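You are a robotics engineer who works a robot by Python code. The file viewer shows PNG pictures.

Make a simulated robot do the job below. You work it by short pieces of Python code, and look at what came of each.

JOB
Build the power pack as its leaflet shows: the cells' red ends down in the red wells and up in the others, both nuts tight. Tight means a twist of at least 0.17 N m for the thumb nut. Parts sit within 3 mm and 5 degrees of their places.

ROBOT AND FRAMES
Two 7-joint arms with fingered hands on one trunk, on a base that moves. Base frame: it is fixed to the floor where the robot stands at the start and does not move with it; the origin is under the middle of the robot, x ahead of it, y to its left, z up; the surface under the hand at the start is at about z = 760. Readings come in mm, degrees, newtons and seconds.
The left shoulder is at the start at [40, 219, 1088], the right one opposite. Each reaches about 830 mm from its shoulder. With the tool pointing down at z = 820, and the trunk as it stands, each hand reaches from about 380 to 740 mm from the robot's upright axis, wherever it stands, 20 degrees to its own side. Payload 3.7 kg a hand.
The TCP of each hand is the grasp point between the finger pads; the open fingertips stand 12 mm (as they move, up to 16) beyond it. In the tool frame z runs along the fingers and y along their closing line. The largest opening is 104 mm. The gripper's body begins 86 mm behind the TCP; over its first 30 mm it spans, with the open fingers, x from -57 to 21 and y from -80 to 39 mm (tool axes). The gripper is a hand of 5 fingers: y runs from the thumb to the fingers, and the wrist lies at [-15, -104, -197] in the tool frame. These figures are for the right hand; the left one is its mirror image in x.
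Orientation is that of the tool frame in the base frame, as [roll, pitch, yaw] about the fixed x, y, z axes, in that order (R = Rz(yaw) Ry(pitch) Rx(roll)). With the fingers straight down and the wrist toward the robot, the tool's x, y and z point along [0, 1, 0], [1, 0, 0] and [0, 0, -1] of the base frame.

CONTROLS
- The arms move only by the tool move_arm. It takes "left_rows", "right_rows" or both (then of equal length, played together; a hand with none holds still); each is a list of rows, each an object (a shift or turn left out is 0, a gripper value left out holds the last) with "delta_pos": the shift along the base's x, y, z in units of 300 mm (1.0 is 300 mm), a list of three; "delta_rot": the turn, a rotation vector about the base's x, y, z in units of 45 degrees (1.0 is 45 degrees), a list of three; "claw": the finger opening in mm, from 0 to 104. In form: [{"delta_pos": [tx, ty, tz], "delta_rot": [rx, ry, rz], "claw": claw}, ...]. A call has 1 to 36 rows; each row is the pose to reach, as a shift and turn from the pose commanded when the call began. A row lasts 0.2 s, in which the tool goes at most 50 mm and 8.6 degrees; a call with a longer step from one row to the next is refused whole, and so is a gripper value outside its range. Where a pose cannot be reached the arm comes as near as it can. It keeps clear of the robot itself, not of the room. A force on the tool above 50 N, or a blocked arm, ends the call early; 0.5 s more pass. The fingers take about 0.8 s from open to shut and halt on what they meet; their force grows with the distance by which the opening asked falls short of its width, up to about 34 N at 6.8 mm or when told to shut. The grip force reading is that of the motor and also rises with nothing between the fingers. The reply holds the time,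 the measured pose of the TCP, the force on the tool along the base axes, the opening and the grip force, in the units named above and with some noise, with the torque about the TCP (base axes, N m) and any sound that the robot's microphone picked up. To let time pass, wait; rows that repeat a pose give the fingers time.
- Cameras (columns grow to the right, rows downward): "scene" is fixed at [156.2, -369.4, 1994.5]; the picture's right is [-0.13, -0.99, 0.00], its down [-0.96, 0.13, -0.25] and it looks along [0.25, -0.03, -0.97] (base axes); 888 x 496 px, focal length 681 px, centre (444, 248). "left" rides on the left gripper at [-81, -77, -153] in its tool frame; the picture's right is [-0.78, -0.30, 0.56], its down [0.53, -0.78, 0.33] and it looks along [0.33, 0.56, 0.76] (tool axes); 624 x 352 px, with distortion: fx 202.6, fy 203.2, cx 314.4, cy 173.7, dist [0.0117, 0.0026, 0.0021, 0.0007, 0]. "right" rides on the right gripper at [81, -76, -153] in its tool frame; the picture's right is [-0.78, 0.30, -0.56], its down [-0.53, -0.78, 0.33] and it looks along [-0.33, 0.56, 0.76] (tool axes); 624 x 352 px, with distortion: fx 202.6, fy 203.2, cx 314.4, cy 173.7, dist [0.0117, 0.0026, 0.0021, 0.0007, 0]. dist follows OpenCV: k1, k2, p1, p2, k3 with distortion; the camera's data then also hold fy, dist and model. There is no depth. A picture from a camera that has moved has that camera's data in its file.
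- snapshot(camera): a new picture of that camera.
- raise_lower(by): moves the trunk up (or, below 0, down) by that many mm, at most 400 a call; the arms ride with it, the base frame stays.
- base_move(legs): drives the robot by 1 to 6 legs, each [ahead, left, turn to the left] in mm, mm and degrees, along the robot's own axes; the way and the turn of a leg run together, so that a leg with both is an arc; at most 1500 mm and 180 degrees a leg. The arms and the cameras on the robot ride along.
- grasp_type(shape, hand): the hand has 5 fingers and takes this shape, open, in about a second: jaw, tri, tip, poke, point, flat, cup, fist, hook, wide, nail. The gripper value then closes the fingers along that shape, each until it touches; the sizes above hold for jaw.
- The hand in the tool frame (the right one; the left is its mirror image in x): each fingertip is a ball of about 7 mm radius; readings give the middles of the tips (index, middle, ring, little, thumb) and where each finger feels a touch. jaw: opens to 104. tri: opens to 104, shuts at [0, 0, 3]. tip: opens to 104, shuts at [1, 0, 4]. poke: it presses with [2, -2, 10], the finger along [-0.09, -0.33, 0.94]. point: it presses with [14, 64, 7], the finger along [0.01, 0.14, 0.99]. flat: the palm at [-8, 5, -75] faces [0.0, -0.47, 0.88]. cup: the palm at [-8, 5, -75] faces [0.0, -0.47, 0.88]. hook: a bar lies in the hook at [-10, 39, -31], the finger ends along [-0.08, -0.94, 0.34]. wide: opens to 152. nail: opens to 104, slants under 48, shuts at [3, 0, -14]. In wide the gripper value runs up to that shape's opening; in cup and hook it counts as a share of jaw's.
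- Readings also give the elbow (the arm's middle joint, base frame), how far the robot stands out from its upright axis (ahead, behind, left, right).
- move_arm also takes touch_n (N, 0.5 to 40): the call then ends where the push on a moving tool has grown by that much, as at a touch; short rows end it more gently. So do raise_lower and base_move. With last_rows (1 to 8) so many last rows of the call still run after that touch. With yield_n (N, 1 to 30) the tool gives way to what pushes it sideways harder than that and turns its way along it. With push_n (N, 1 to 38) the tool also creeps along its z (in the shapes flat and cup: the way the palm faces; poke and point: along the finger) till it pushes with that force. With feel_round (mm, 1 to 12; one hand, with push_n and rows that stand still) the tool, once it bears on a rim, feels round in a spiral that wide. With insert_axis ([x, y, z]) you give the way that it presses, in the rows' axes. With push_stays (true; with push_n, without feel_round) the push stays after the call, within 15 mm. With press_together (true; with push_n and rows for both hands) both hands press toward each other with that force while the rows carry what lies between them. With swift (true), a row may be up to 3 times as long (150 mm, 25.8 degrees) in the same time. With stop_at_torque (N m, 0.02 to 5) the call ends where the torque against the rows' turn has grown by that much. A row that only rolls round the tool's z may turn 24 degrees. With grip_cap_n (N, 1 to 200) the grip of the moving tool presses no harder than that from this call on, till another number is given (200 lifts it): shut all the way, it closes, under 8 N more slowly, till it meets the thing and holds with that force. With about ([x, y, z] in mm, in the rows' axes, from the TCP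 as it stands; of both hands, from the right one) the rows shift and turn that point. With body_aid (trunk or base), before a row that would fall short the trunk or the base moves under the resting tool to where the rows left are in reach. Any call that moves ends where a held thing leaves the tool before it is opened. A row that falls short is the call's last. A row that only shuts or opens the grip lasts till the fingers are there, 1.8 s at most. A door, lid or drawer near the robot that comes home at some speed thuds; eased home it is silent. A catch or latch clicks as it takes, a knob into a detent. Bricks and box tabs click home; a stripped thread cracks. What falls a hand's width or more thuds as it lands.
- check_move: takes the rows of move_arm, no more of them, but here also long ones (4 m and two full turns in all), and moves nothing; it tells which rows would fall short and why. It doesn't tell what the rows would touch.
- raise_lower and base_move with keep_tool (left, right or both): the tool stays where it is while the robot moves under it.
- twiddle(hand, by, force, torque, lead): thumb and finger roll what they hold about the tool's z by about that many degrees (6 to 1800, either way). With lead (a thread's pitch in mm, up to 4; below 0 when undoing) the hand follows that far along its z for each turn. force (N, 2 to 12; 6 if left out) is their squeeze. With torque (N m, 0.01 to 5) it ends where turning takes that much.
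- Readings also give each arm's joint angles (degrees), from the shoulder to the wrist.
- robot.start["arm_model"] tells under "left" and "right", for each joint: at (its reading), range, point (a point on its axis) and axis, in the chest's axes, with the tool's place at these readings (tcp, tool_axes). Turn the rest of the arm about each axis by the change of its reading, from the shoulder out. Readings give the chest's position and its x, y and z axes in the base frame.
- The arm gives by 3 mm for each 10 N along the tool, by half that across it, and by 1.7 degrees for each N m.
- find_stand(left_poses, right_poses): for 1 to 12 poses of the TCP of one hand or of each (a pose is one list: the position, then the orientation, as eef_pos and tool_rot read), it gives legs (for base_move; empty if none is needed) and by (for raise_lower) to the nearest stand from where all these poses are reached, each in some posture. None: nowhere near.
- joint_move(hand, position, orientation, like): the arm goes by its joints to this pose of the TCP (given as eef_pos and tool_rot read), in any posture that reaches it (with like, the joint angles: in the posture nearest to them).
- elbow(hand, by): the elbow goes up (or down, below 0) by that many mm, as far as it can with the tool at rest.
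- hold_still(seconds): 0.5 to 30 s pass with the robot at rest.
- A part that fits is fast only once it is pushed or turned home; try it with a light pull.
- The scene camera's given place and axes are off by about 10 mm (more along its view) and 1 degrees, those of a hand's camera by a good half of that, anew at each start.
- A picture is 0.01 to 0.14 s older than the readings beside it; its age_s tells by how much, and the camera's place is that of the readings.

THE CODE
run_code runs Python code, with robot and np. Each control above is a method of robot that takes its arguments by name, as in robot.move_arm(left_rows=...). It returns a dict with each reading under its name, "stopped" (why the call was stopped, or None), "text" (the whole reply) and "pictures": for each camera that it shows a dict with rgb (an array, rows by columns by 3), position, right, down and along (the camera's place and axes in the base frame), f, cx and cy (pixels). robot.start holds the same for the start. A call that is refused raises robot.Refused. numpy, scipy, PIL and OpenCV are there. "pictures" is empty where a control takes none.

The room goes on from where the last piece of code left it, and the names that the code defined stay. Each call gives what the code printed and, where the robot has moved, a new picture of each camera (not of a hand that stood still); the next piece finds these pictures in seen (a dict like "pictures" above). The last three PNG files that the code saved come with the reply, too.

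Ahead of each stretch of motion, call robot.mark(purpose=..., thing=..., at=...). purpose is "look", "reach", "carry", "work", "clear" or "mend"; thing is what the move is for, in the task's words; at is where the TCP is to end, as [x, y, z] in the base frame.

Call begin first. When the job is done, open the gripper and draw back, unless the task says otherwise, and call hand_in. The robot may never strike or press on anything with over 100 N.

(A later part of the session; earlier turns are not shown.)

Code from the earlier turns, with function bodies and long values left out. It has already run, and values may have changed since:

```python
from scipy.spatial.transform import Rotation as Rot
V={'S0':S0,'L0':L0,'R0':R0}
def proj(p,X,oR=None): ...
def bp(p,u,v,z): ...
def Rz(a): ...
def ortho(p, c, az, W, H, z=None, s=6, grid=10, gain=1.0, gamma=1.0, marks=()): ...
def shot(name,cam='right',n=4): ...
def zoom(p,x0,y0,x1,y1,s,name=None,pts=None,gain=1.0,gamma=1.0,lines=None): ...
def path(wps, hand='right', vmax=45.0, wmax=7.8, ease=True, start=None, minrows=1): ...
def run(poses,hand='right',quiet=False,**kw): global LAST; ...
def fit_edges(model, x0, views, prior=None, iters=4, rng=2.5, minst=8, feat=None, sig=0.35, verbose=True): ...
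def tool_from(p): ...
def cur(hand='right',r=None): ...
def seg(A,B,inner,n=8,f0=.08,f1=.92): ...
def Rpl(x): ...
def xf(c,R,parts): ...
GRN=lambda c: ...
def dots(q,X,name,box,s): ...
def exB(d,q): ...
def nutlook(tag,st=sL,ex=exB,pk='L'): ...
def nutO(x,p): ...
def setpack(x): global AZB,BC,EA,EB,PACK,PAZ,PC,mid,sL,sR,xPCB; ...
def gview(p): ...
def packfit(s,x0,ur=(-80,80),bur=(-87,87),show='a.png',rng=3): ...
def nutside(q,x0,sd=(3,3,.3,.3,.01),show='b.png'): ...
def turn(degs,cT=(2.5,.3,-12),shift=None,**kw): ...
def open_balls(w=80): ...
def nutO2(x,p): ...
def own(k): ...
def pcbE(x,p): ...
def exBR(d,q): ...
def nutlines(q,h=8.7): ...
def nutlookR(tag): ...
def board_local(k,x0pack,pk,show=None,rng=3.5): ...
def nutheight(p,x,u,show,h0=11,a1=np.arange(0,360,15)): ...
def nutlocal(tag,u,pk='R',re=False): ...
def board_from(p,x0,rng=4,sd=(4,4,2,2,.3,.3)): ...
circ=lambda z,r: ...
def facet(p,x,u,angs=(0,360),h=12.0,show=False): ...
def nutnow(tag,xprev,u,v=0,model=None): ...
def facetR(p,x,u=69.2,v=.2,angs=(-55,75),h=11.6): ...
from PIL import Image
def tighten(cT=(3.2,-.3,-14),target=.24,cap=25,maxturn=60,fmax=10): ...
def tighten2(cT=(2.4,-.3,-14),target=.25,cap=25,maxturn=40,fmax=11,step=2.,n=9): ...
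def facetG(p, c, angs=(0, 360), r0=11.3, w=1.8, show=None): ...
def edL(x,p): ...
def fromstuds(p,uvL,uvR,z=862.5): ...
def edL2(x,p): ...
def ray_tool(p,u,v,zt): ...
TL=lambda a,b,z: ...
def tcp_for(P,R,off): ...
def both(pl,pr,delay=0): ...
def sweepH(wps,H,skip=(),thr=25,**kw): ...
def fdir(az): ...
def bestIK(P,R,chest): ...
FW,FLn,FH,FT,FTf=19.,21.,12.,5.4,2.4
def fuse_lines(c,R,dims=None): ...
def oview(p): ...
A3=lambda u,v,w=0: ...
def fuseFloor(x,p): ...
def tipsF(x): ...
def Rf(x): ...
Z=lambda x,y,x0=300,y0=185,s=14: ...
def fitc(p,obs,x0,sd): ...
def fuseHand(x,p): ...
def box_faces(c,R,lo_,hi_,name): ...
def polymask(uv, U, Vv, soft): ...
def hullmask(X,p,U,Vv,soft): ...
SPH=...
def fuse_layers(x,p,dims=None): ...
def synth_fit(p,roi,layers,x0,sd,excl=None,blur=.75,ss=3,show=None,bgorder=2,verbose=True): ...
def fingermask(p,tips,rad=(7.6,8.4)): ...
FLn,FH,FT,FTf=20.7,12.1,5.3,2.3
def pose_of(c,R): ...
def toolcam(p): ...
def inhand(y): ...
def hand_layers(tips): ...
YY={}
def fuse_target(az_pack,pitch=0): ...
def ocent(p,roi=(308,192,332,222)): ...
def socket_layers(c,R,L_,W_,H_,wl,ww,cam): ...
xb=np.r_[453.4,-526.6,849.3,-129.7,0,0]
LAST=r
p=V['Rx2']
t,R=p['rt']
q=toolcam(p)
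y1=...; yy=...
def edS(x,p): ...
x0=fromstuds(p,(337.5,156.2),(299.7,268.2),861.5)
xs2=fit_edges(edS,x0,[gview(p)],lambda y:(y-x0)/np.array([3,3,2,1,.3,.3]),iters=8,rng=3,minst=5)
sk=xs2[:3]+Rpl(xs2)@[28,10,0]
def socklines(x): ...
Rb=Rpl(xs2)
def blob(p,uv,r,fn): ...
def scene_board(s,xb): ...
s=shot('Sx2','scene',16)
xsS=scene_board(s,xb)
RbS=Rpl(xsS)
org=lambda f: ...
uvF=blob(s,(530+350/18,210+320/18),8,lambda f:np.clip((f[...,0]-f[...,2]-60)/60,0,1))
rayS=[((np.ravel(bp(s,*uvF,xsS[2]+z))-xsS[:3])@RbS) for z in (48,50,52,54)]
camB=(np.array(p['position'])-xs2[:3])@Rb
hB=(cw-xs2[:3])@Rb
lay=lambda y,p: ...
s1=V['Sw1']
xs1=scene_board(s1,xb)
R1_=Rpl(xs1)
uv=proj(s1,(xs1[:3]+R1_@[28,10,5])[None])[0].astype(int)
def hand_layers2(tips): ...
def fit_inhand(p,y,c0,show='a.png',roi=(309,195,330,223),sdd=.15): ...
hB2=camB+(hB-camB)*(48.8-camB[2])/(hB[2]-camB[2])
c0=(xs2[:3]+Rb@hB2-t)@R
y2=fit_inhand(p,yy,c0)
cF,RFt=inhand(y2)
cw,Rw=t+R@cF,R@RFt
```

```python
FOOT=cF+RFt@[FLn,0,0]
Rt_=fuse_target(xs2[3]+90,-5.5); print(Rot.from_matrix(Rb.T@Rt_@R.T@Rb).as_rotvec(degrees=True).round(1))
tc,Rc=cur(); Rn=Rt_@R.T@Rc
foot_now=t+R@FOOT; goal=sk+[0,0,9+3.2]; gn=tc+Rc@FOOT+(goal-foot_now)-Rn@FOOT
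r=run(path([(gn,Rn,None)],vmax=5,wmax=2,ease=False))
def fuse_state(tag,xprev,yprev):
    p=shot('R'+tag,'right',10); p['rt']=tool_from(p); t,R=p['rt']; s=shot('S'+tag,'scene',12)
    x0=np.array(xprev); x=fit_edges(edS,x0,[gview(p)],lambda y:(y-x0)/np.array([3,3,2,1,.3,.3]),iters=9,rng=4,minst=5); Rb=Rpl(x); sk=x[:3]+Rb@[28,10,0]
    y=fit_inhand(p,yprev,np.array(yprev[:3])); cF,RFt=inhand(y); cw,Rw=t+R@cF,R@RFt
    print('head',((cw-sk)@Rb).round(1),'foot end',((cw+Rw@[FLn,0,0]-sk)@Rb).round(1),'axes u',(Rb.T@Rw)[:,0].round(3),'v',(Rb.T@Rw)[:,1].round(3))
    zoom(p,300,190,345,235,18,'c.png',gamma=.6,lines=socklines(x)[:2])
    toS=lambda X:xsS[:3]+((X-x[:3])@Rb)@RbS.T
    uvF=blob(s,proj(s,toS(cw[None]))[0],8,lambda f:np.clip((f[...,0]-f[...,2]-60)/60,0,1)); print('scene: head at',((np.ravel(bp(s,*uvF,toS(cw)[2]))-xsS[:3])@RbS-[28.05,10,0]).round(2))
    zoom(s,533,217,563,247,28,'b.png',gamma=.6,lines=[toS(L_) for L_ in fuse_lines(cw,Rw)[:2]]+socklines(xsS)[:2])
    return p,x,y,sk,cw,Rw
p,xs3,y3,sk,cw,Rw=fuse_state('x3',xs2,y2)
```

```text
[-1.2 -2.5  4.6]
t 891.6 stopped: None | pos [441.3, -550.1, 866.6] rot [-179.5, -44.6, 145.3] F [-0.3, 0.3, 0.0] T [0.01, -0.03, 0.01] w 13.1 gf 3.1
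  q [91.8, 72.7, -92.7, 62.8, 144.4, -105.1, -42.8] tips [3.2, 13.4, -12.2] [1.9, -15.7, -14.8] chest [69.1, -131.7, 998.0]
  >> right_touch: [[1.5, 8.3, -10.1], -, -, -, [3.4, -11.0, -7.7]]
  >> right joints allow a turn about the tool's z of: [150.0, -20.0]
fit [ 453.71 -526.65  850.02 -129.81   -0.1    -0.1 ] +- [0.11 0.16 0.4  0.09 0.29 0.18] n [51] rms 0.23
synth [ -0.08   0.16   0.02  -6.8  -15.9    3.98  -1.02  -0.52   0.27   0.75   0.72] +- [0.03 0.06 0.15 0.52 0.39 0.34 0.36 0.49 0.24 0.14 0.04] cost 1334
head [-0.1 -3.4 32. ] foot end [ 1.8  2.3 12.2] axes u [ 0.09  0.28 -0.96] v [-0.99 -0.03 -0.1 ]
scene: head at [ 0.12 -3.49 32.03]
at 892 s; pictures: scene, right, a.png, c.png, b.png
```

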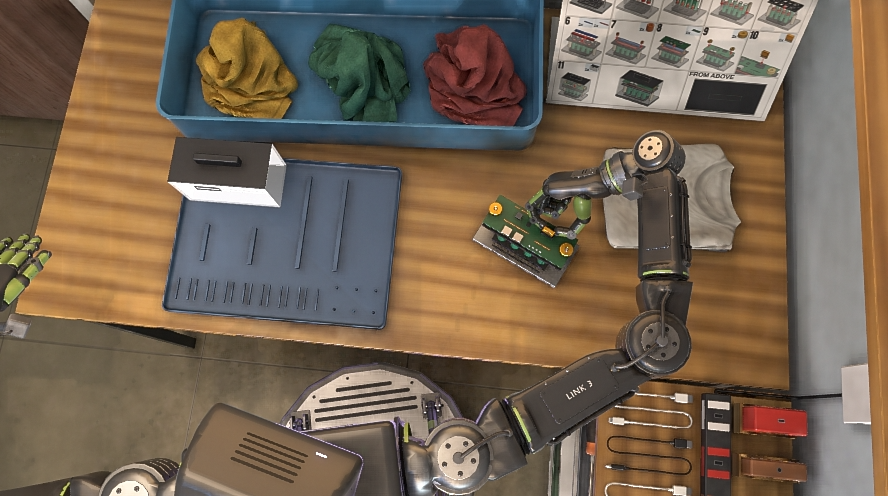

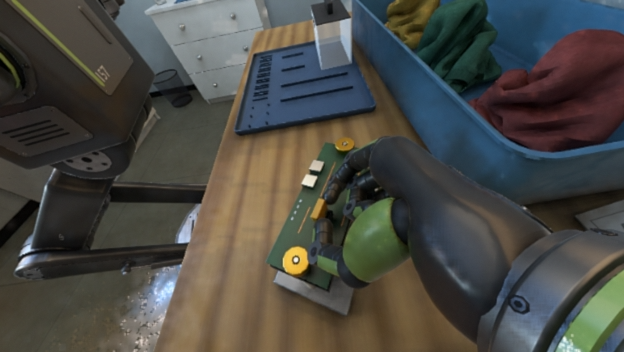

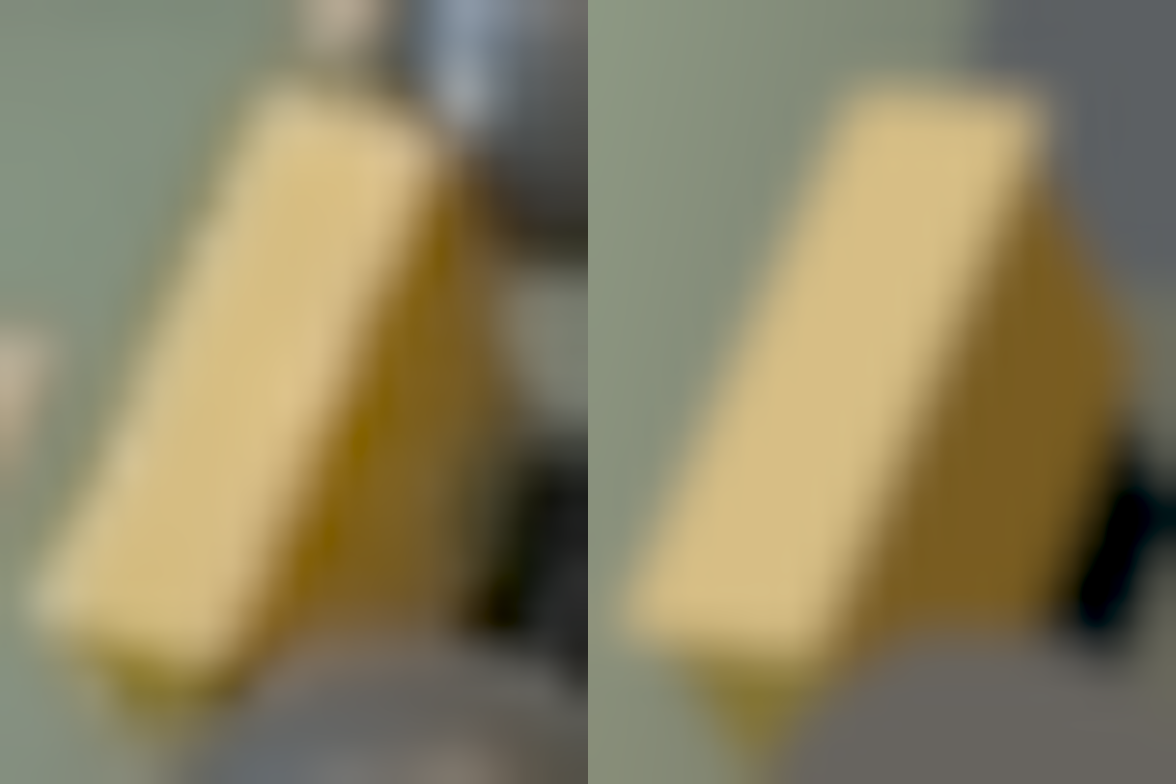

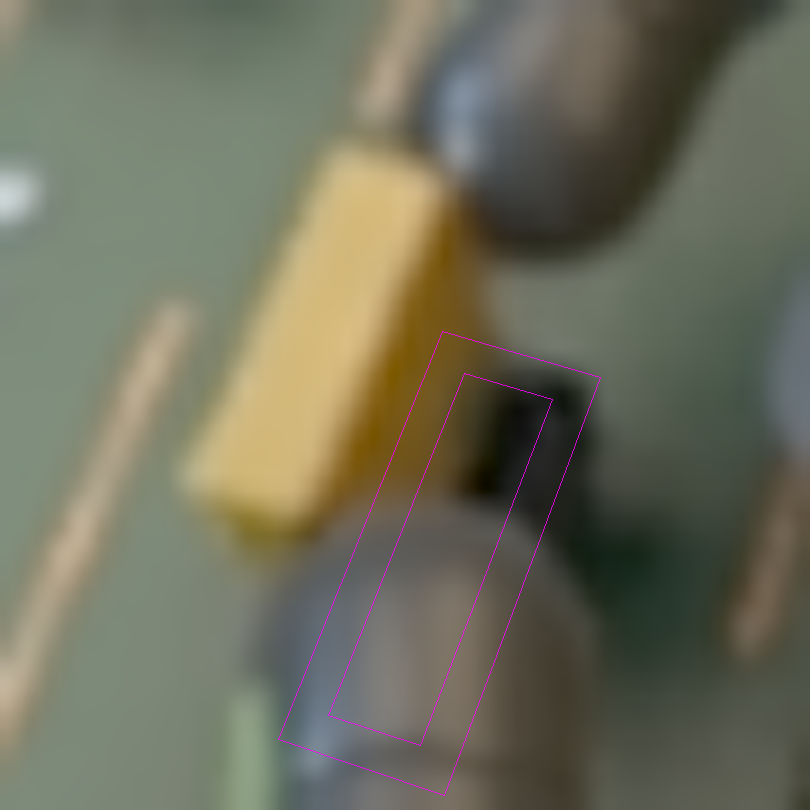

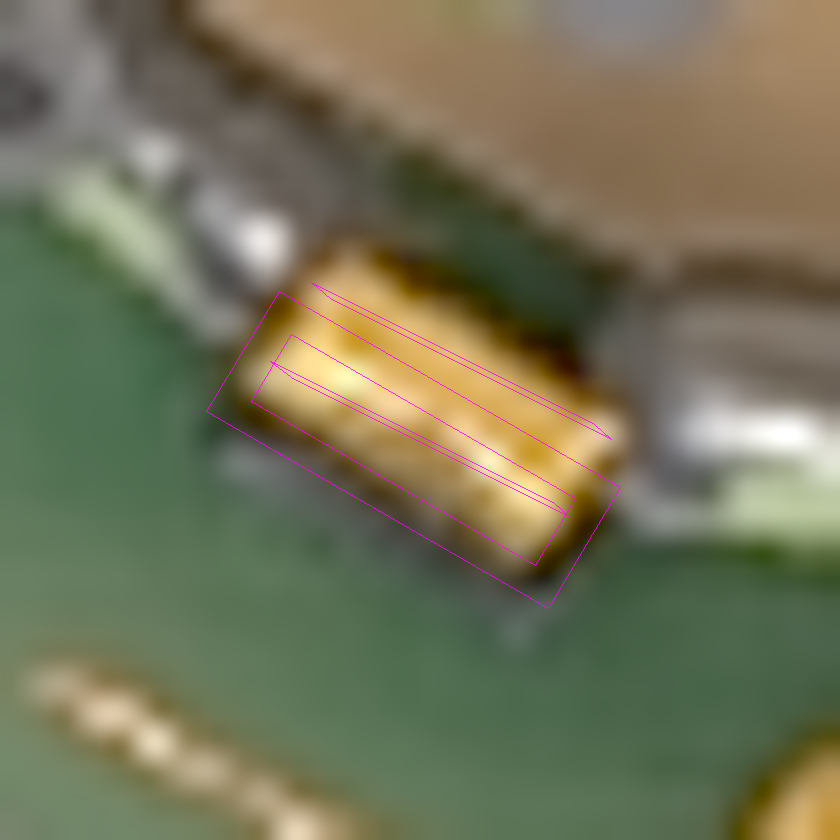

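```python
t,R=p['rt']; cF,RFt=inhand(y2); cw,Rw=t+R@cF,R@RFt; Rb=Rpl(xs3)
fo=(cw+Rw@[FLn,0,0]-sk)@Rb; print('head',((cw-sk)@Rb).round(1),'foot end',fo.round(1),'axes u',(Rb.T@Rw)[:,0].round(3),'v',(Rb.T@Rw)[:,1].round(3))
toS=lambda X:xsS[:3]+((X-xs3[:3])@Rb)@RbS.T
s=V['Sx3']; FLs=fuse_lines(cw,Rw); zoom(s,533,217,563,247,28,'b.png',gamma=.8,lines=[toS(L_) for L_ in FLs[:2]+FLs[6:8]])
ortho(s,xsS[:3]+RbS@[28.05,10,9],xsS[3]+90,40,40,s=20,grid=5,gamma=.8).save('a.png')
```

```text
head [-0.3 -3.3 32.1] foot end [-0.3 -1.3 11.5] axes u [ 0.    0.1  -0.99] v [-1.    0.01  0.  ]
at 892 s; pictures: b.png, a.png
```

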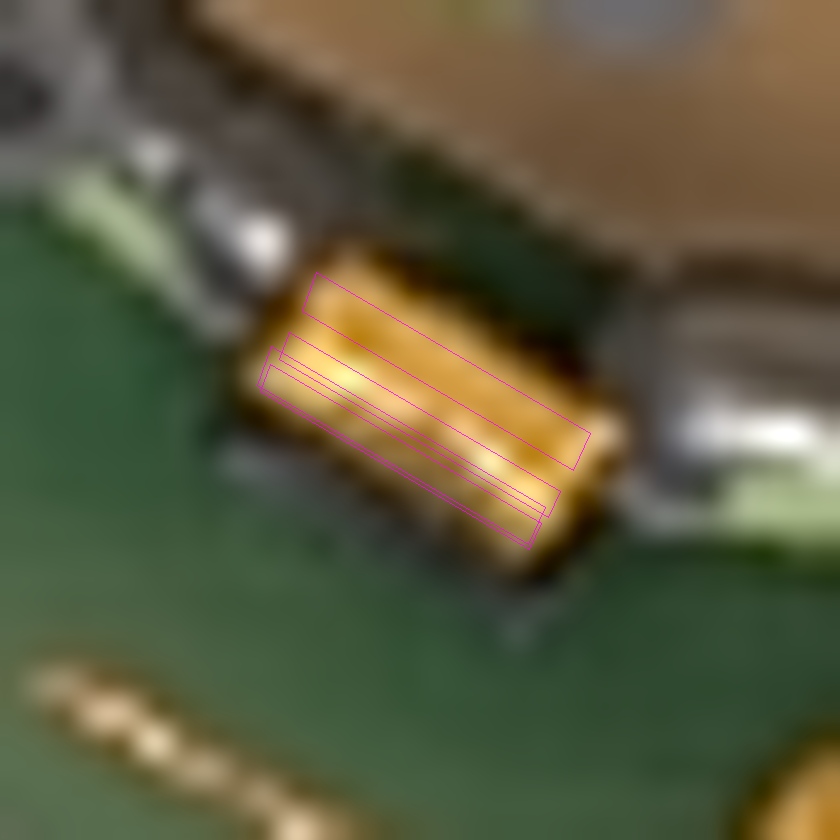

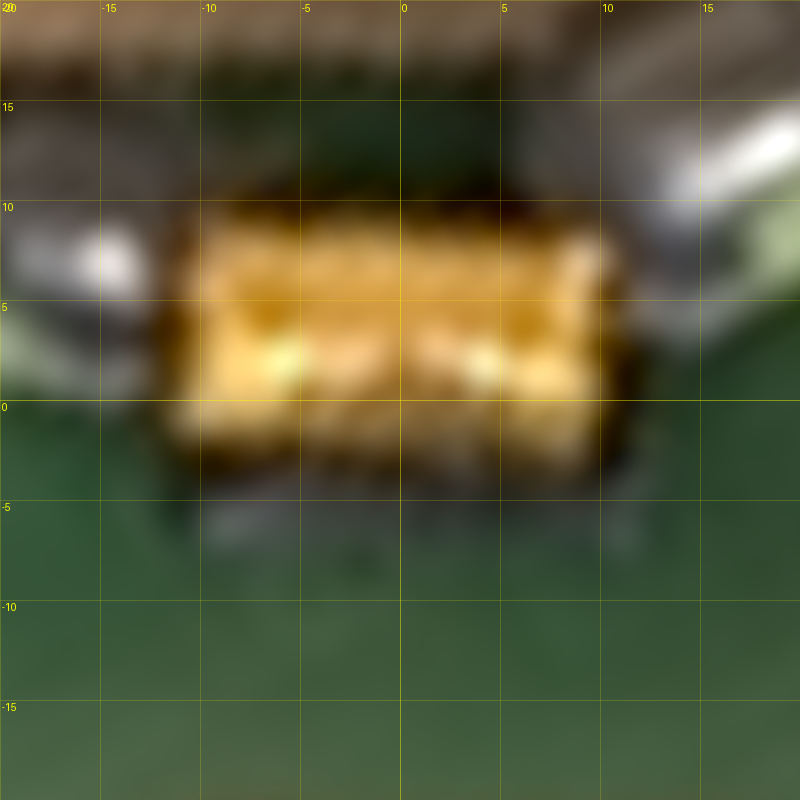

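```python
tc,Rc=cur(); d=Rb@[.6,1.6,0]
robot.mark(purpose='work',thing='fuse',at=(tc+d+[0,0,-11.5]).round(0).tolist())
ps=[(tc+d,Rc,None),(tc+d+[0,0,-.8],Rc,None)]+[(tc+d+[0,0,-z],Rc,None) for z in (2,3.3,4.6,6,7.5,9,10.5,12)]
r=run(ps,touch_n=1.3)
def look_fuse(tag,xprev,y):
    p=shot('R'+tag,'right',8); p['rt']=tool_from(p); t,R=p['rt']; s=shot('S'+tag,'scene',10)
    x0=np.array(xprev); x=fit_edges(edS,x0,[gview(p)],lambda y:(y-x0)/np.array([3,3,2,1,.3,.3]),iters=9,rng=4,minst=5); Rb=Rpl(x); sk=x[:3]+Rb@[28,10,0]
    cF,RFt=inhand(y); cw,Rw=t+R@cF,R@RFt
    print('head',((cw-sk)@Rb).round(1),'foot end',((cw+Rw@[FLn,0,0]-sk)@Rb).round(1),'axes u',(Rb.T@Rw)[:,0].round(3),'v',(Rb.T@Rw)[:,1].round(3))
    W=Image.new('RGB',(1440,720)); W.paste(zoom(p,300,190,340,230,18,gamma=.6,lines=socklines(x)[:1]+[cw+np.array([[0,-9.5,-2.65],[0,9.5,-2.65],[0,9.5,2.65],[0,-9.5,2.65],[0,-9.5,-2.65]])@Rw.T]),(0,0))
    W.paste(ortho(s,xsS[:3]+RbS@[28.05,10,9],xsS[3]+90,40,40,s=18,grid=5,gamma=.8),(720,0)); W.save('a.png'); return p,x
p,xs4=look_fuse('x4',xs3,y2)
```

```text
t 893.4 stopped: stopped in row 6 (right hand): the force on the tool changed by as much as was asked; the commanded pose now lies on the row's line, as far along as the tool got | pos [441.1, -552.8, 862.7] rot [-179.7, -44.6, 145.4] F [0.1, 0.0, 0.5] T [-0.01, -0.02, 0.01] w 13.2 gf 2.9
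  q [91.2, 72.3, -92.6, 61.8, 144.2, -105.3, -43.5] tips [3.3, 11.7, -13.0] [1.9, -15.7, -14.8] chest [69.0, -131.7, 998.0]
  >> right_touch: [[5.4, 8.1, -8.7], -, -, -, [5.2, -11.0, -7.7]]
  >> right joints allow a turn about the tool's z of: [150.0, -20.0]
  >> stopped in row 6 (right hand): the force on the tool changed by as much as was asked; the commanded pose now lies on the row's line, as far along as the tool got
fit [ 454.04 -527.93  849.27 -129.72   -0.13   -0.18] +- [0.12 0.18 0.42 0.11 0.29 0.19] n [48] rms 0.22
head [ 1.  -1.1 28.9] foot end [0.9 1.  8.3] axes u [-0.    0.1  -0.99] v [-1.    0.01  0.  ]
at 893 s; pictures: scene, right, a.png
```

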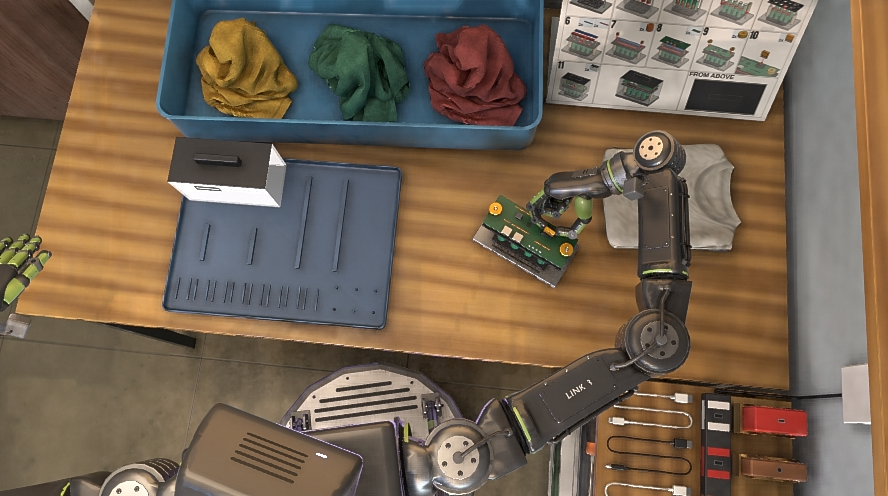

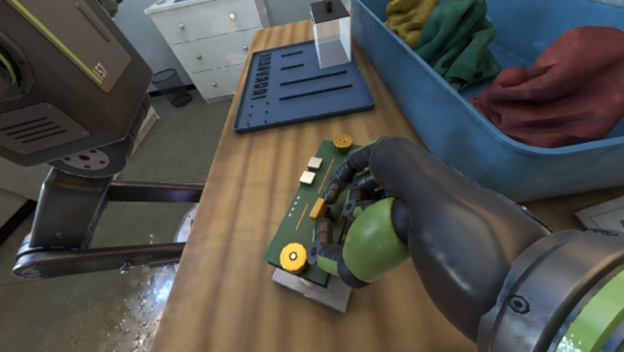

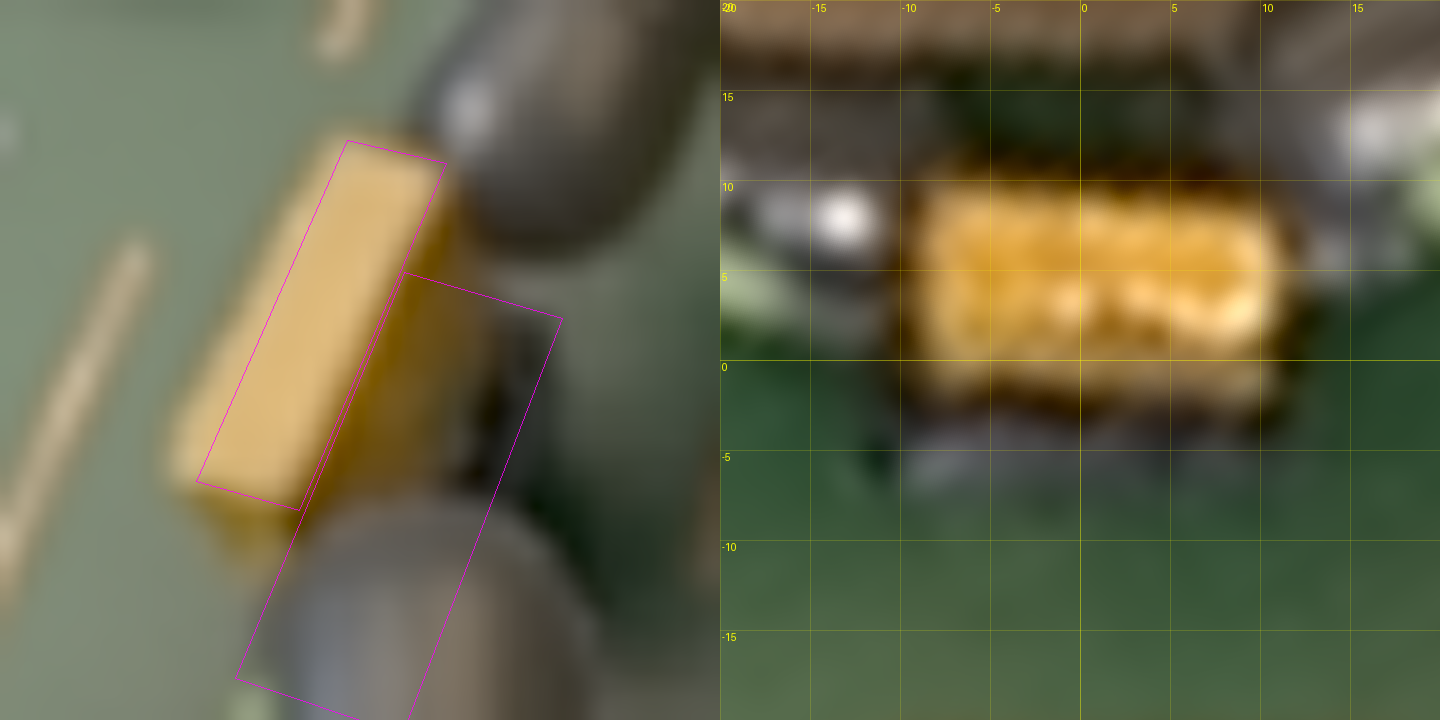

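```python
tc,Rc=cur()
ps=[(tc+Rb@[a_,b_,0],Rc,None) for a_,b_ in ((-.4,-.2),(-.7,-.4),(-1.0,-.5),(-1.2,-.5),(-1.4,-.5),(-1.4,-.5))]
r=run(ps,push_n=1.2,insert_axis=[0,0,-1])
p,xs5=look_fuse('x5',xs4,y2)
```

```text
t 894.8 stopped: None | pos [440.7, -551.6, 862.8] rot [-179.7, -44.6, 145.4] F [-0.3, 0.0, 1.4] T [-0.02, -0.01, 0.01] w 13.5 gf 3.0
  q [91.1, 72.5, -92.6, 62.3, 144.3, -104.9, -43.5] tips [2.7, 13.8, -13.6] [1.9, -15.7, -14.8] chest [68.9, -131.6, 998.0]
  >> right_touch: [[5.6, 8.5, -8.8], -, -, -, [5.3, -10.1, -8.4]]
  >> right joints allow a turn about the tool's z of: [150.0, -20.0]
fit [ 454.94 -527.46  850.93 -129.68   -0.19   -0.12] +- [0.1  0.16 0.38 0.1  0.29 0.17] n [48] rms 0.16
head [ 0.1 -2.3 28.1] foot end [ 0.  -0.2  7.5] axes u [-0.    0.1  -0.99] v [-1.    0.01  0.  ]
at 895 s; pictures: scene, a.png
```

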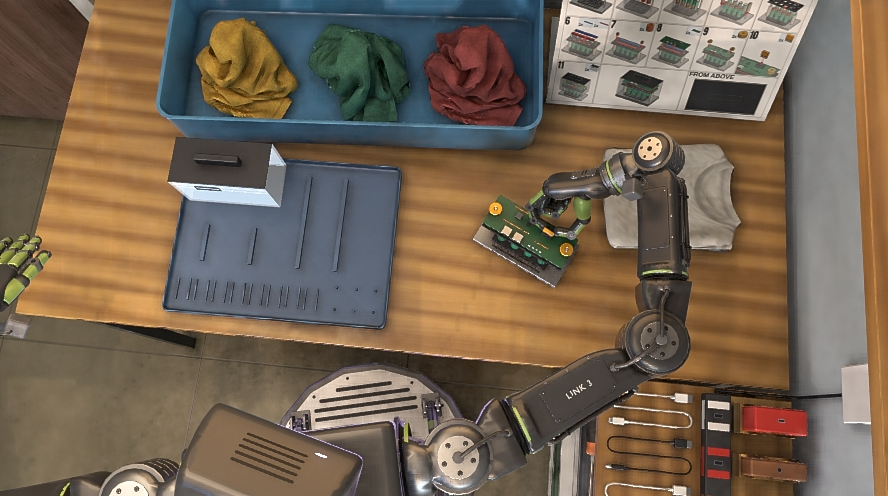

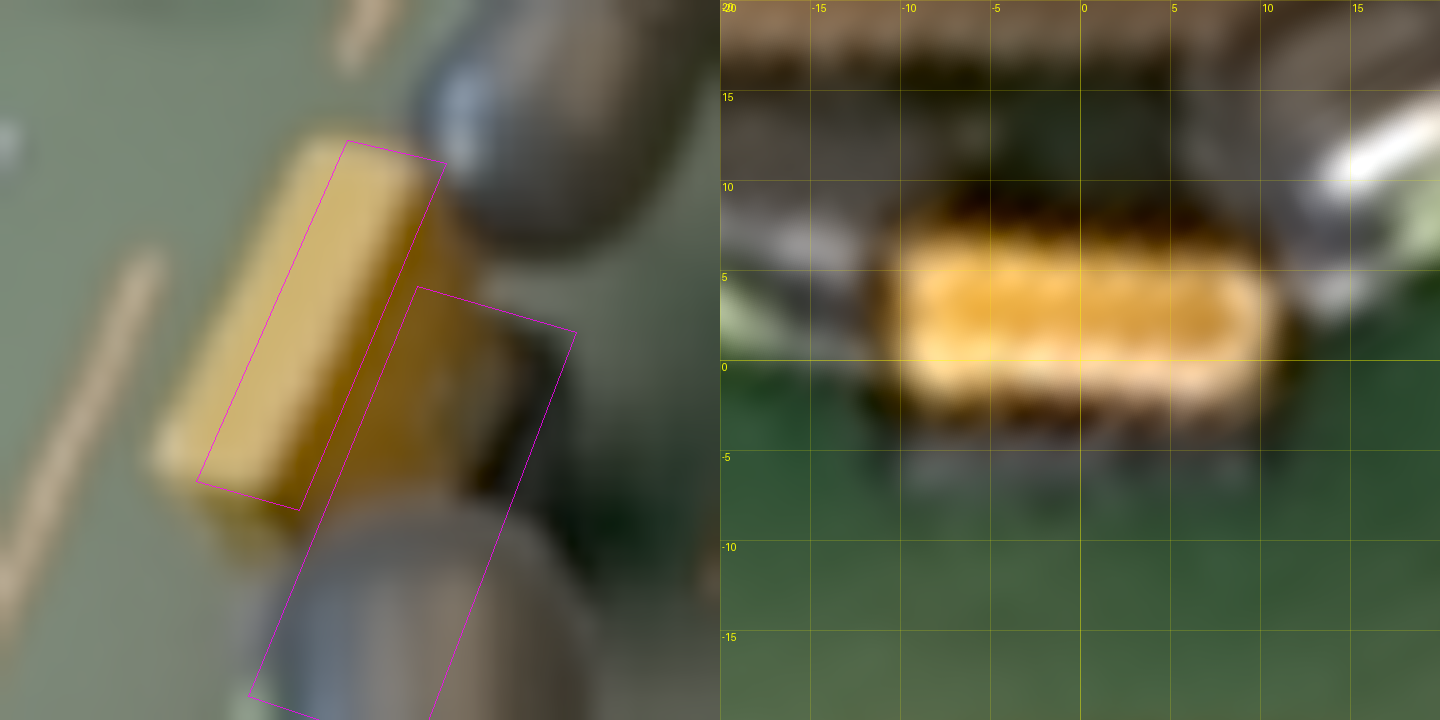

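```python
def boardcam(p,x):
    Rb=Rpl(x); o=x[:3]+Rb@[28,10,0]; q=dict(p); q['position']=(np.array(p['position'])-o)@Rb
    for k in ('right','down','along'): q[k]=np.array(p[k])@Rb
    if 'rt' in p: q['rt']=((p['rt'][0]-o)@Rb,Rb.T@p['rt'][1])
    return q
RUP=np.array([[0,0,-1.],[-1,0,0],[0,1,0]]).T
def fpose(z):
    R=Rot.from_rotvec(np.radians(z[3:6])).as_matrix()@RUP; return np.array(z[:3])-R[:,0]*FLn,R   # z[:3]: middle of the blades' end in the socket frame
def fuse_faces(z,cam,e=0):
    c,R=fpose(z); W_,L_,H_,T_,Tf_=FW,FLn,FH,FT,FTf; sg=np.sign(((cam-c)@R)[2])
    foot=[(P,n) for P,nr,n in box_faces(c,R,[H_,-W_/2,-Tf_/2],[L_,W_/2,Tf_/2],'f') if (cam-P.mean(0))@nr>0 and n!='f0-1']
    bl=[(c+np.array([[L_-6,v0,sg*Tf_/2],[L_,v0,sg*Tf_/2],[L_,v0+5,sg*Tf_/2],[L_-6,v0+5,sg*Tf_/2]])@R.T,'blade') for v0 in (-7,2)]
    head=[(P,n) for P,nr,n in box_faces(c,R,[0,-W_/2,-T_/2],[H_,W_/2,T_/2],'h') if (cam-P.mean(0))@nr>0 and n!='h0-1']
    return foot+bl,head+[(c+np.array([[0,-W_/2-e,-T_/2-e],[0,W_/2+e,-T_/2-e],[0,W_/2+e,T_/2+e],[0,-W_/2-e,T_/2+e]])@R.T,'end')]
def all_layers(tips):
    def L(z,q):
        t,R=q['rt']; cam=np.array(q['position']); ix=np.array(tips[0])+[-1.3+z[6],z[7],0]; th=np.array(tips[4])+[-1.3+z[8],z[9],0]
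        foot,head=fuse_faces(z,cam,z[10]); S=socket_layers(np.array([z[11],z[12],0]),np.eye(3),24,9,9,2,2,cam)
        return S+[(t+np.vstack([ix+SPH*6.6,ix+[0,13,-8]+SPH*7])@R.T,'ix')]+foot+head+[(t+np.vstack([th+SPH*7.3,th+[0,-24,-9]+SPH*8])@R.T,'th')]
    return L
ZZ={}
for tag,x,z0,tips,nm in [('x3',xs3,[-.3,-1.3,11.5,5.5,0,0],[[3.2,13.4,-12.2],0,0,0,[1.9,-15.7,-14.8]],'a.png'),('x4',xs4,[.9,.5,9,7,0,0],[[3.2,13.4,-12.2],0,0,0,[1.9,-15.7,-14.8]],'b.png'),('x5',xs5,[0,0,8.5,12,0,0],[[3.2,13.4,-12.2],0,0,0,[1.9,-15.7,-14.8]],'c.png')]:
    q=boardcam(V['R'+tag],x)
    ZZ[tag]=synth_fit(q,(307,196,334,222),all_layers(tips),np.r_[z0,-1.1,-.5,-.1,1.2,.35,0,0],[1,1,.4,4,1.5,3,.4,.4,.4,.4,.2,.25,.25],show=nm,bgorder=1); print(tag,'head',fpose(ZZ[tag])[0].round(1))
```

```text
synth [-0.12 -0.86 11.49  7.1  -0.3  -0.09 -1.07 -0.48 -0.06  1.09  0.37  0.06  0.03] +- [0.31 0.15 0.36 0.42 0.69 0.37 0.28 0.33 0.19 0.13 0.03 0.15 0.12] cost 1557
x3 head [-0.2 -3.4 32. ]
synth [ 1.86  1.98  9.03 10.6  -2.87 -1.84 -1.07 -0.42  0.15  0.89  0.54  0.25  0.11] +- [0.31 0.1  0.3  0.34 0.71 0.43 0.32 0.38 0.22 0.16 0.03 0.21 0.22] cost 1743
x4 head [ 0.8 -1.8 29.4]
synth [ 0.98  1.02  8.48 14.22 -2.44 -1.44 -1.24 -0.41  0.25  0.99  0.46  0.4   0.28] +- [0.26 0.11 0.32 0.38 0.64 0.43 0.32 0.38 0.21 0.15 0.04 0.18 0.13] cost 1664
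x5 head [ 0.  -4.1 28.5]
at 895 s; pictures: a.png, b.png, c.png
```

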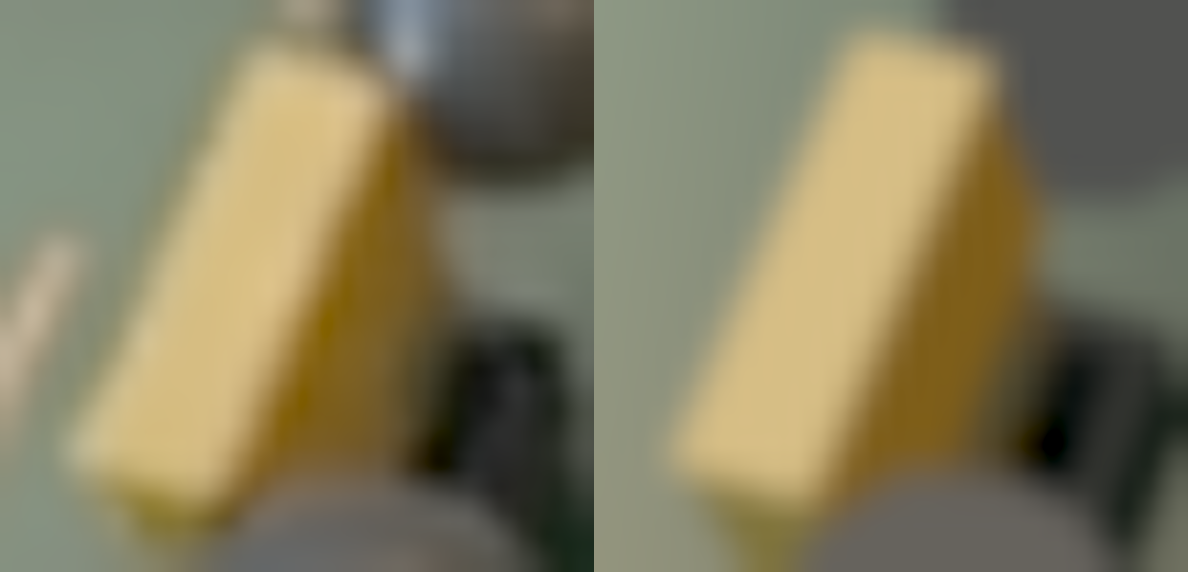

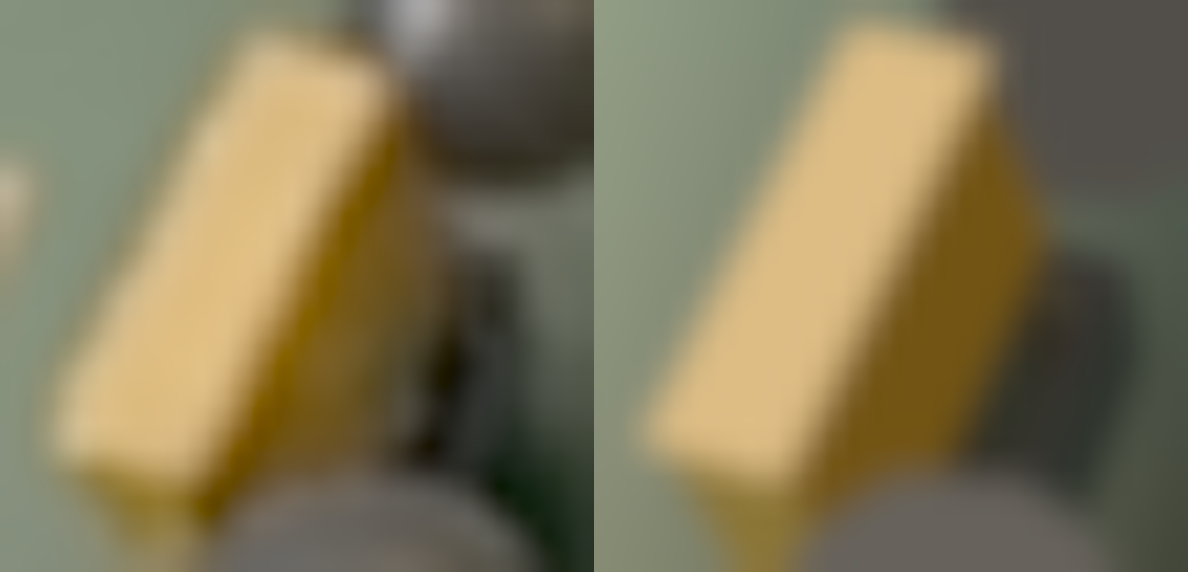

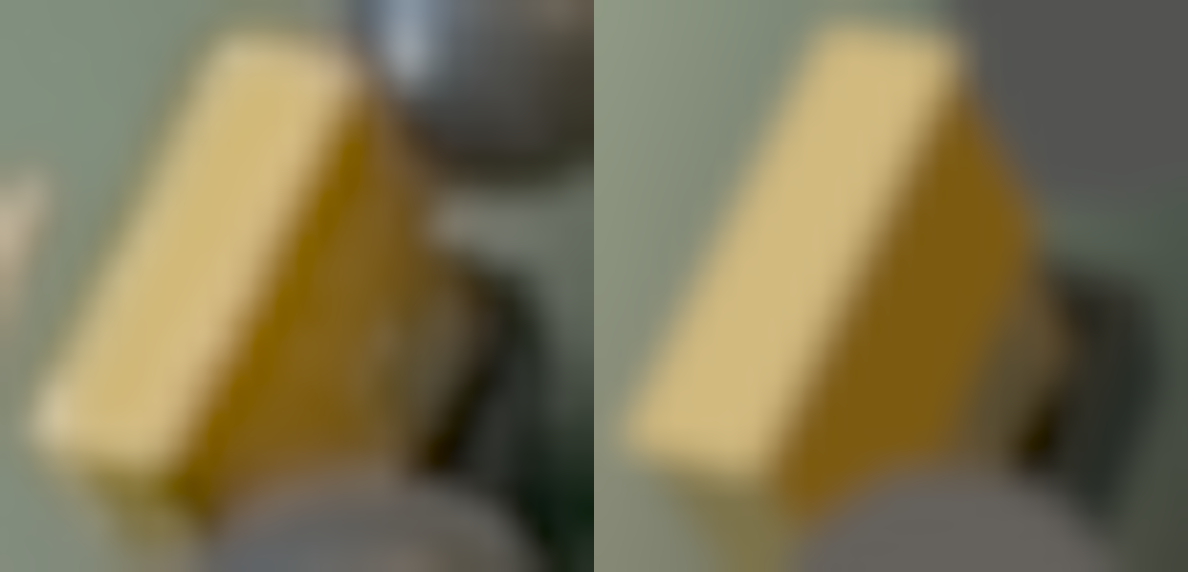

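```python
tc,Rc=cur(); Rb=Rpl(xs5)
ps=[(tc+Rb@[a_,b_,0],Rc,None) for a_,b_ in ((-.3,.3),(-.6,.6),(-.9,.9),(-1.1,1.1),(-1.2,1.2),(-1.2,1.2),(-1.2,1.2))]
r=run(ps,push_n=1.0,insert_axis=[0,0,-1])
p,xs6=look_fuse('x6',xs5,y2)
TIPS=[[3.2,13.4,-12.2],0,0,0,[1.9,-15.7,-14.8]]
def fitF(tag,x,z0,sdz=.4,show='b.png'):
    q=boardcam(V['R'+tag],x); z=synth_fit(q,(305,196,334,222),all_layers(TIPS),np.r_[z0[:6],-1.1,-.5,-.1,1.2,.4,0,0],[1,1,sdz,4,1.5,3,.4,.4,.4,.4,.2,.25,.25],show=show,bgorder=1); ZZ[tag]=z; print(tag,'head',fpose(z)[0].round(1)); return z
t,R=p['rt']; zf=((t+R@FOOT-xs6[:3])@Rpl(xs6))[2]
z=fitF('x6',xs6,np.r_[-.3,1,zf+1,11,-1,-1])
```

```text
t 896.5 stopped: None | pos [443.2, -551.4, 861.7] rot [-179.7, -44.6, 145.4] F [-0.1, -1.0, 0.7] T [-0.01, 0.0, -0.02] w 13.3 gf 2.7
  q [91.0, 72.0, -92.5, 61.8, 144.2, -105.0, -43.5] tips [3.1, 11.2, -13.7] [1.9, -15.7, -14.8] chest [68.8, -131.8, 998.0]
  >> left_mean force: [-0.17, 0.17, -0.14]
  >> right_mean force: [0.08, -0.42, 0.84]
  >> right_touch: [[5.8, 7.7, -9.4], -, -, -, [7.2, -12.5, -8.7]]
  >> right joints allow a turn about the tool's z of: [150.0, -20.0]
fit [ 455.06 -527.68  849.29 -129.79   -0.21   -0.07] +- [0.11 0.16 0.4  0.1  0.29 0.18] n [49] rms 0.2
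head [-1.6 -0.7 28.1] foot end [-1.6  1.4  7.5] axes u [ 0.    0.1  -0.99] v [-1.    0.01 -0.  ]
synth [ 0.48  1.86  8.67 12.76 -3.98 -4.08 -1.09 -0.49  0.37  0.81  0.49  0.46 -0.05] +- [0.25 0.12 0.35 0.42 0.7  0.44 0.3  0.34 0.24 0.16 0.04 0.16 0.2 ] cost 1989
x6 head [-1.1 -2.7 28.8]
at 896 s; pictures: scene, a.png, b.png
```

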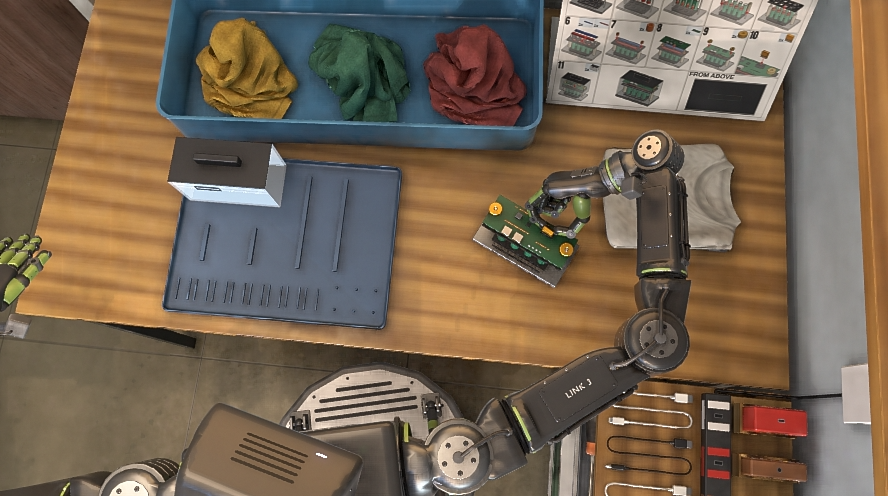

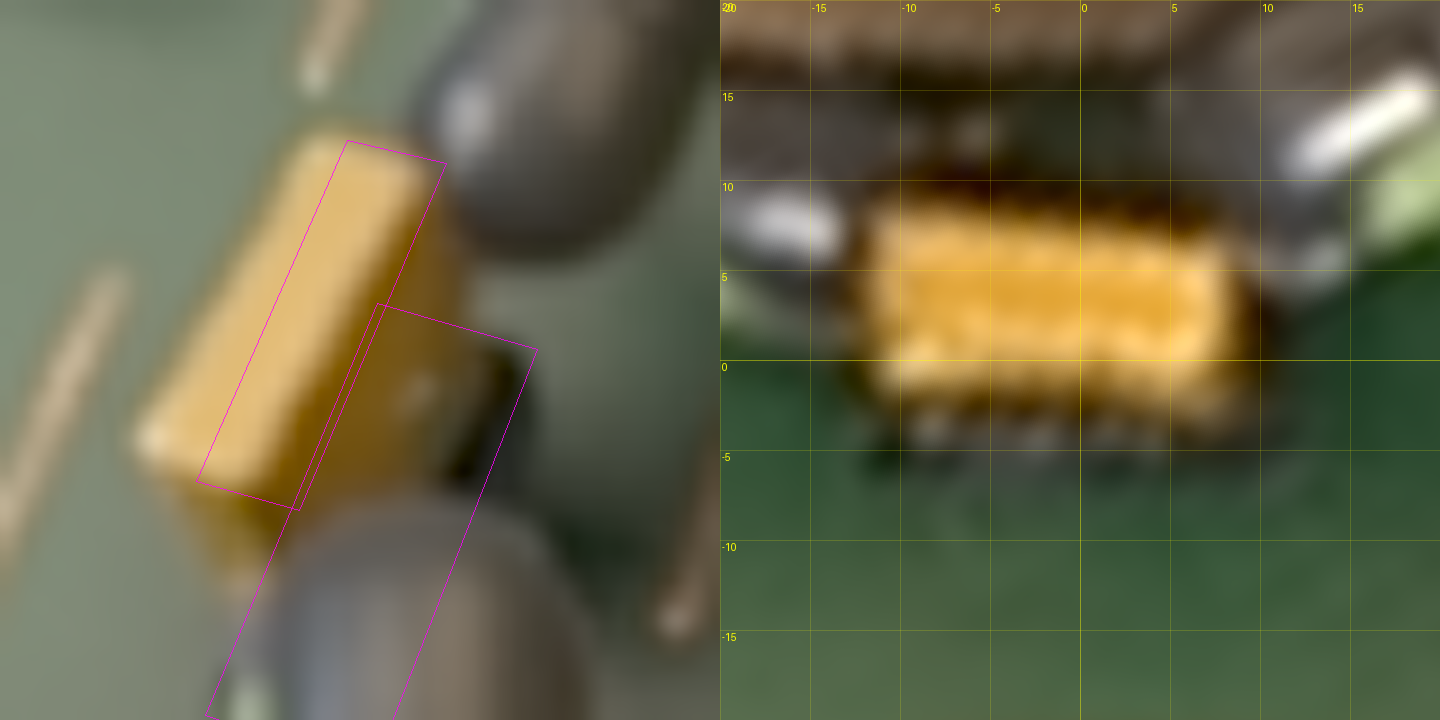

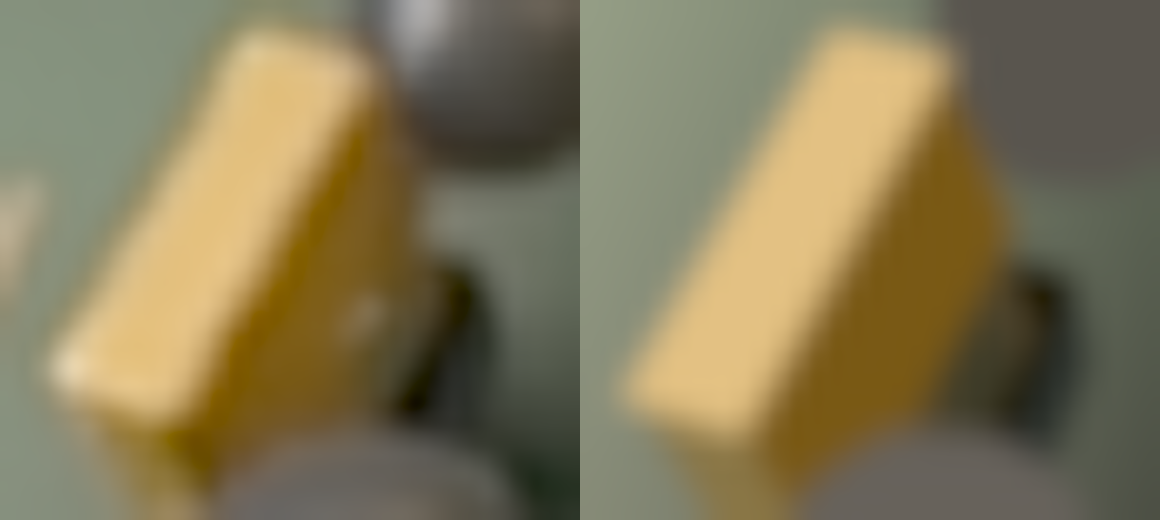

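```python
def moveF(z,goal,rot,x,p,steps=2,**kw):
    # z: fitted pose; bring the blades' end to goal (socket frame), turning by rot (board axes, deg) about it
    Rb=Rpl(x); o=x[:3]+Rb@[28,10,0]; t,R=p['rt']; fT=(o+Rb@z[:3]-t)@R; tc,Rc=cur(); ps=[]
    for k in range(1,steps+1):
        f=k/steps; Rn=Rot.from_rotvec(Rb@np.radians(rot)*f).as_matrix()@Rc; d=np.array(goal)-z[:3]; d=np.r_[d[:2]*f*f,d[2]*min(1,f*1.6)]
        ps.append((tc+Rc@fT+Rb@d-Rn@fT,Rn,None))
    return run(ps,**kw)
r=moveF(ZZ['x6'],[.4,.1,11.2],[0,1.5,3.5],xs6,p,steps=3)
p,xs7=look_fuse('x7',xs6,y2); t,R=p['rt']; zf=((t+R@FOOT-xs7[:3])@Rpl(xs7))[2]
z=fitF('x7',xs7,np.r_[0,0,zf+1,12,-2,0])
```

```text
t 897.5 stopped: stopped in row 3 (right hand): the held thing left the tool; the commanded pose is now the measured one | pos [443.3, -550.4, 864.4] rot [179.6, -44.9, 147.7] F [0.3, -0.1, -0.7] T [-0.02, 0.03, -0.01] w 2.3 gf 0.1
  q [90.7, 71.1, -92.1, 60.7, 144.6, -106.6, -44.6] tips [3.6, 5.3, -14.3] [1.5, -10.2, -15.2] chest [69.0, -131.7, 998.0]
  >> right joints allow a turn about the tool's z of: [160.0, -10.0]
  >> stopped in row 3 (right hand): the held thing left the tool; the commanded pose is now the measured one
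fit [ 453.68 -527.1   849.44 -129.8    -0.28   -0.1 ] +- [0.11 0.16 0.39 0.1  0.29 0.18] n [51] rms 0.19
head [-2.1 -1.3 29.8] foot end [-2.4  0.6  9.2] axes u [-0.02  0.09 -1.  ] v [-1.   -0.02  0.01]
synth [ 0.26  0.78 10.47 14.   -3.58  2.79 -0.33  0.2   0.22  1.33  0.14 -0.02  0.16] +- [0.29 0.29 0.38 0.99 0.8  0.74 0.23 0.25 0.33 0.22 0.1  0.22 0.2 ] cost 4385
x7 head [-0.9 -4.3 30.5]
at 897 s; pictures: scene, right, a.png, b.png
```

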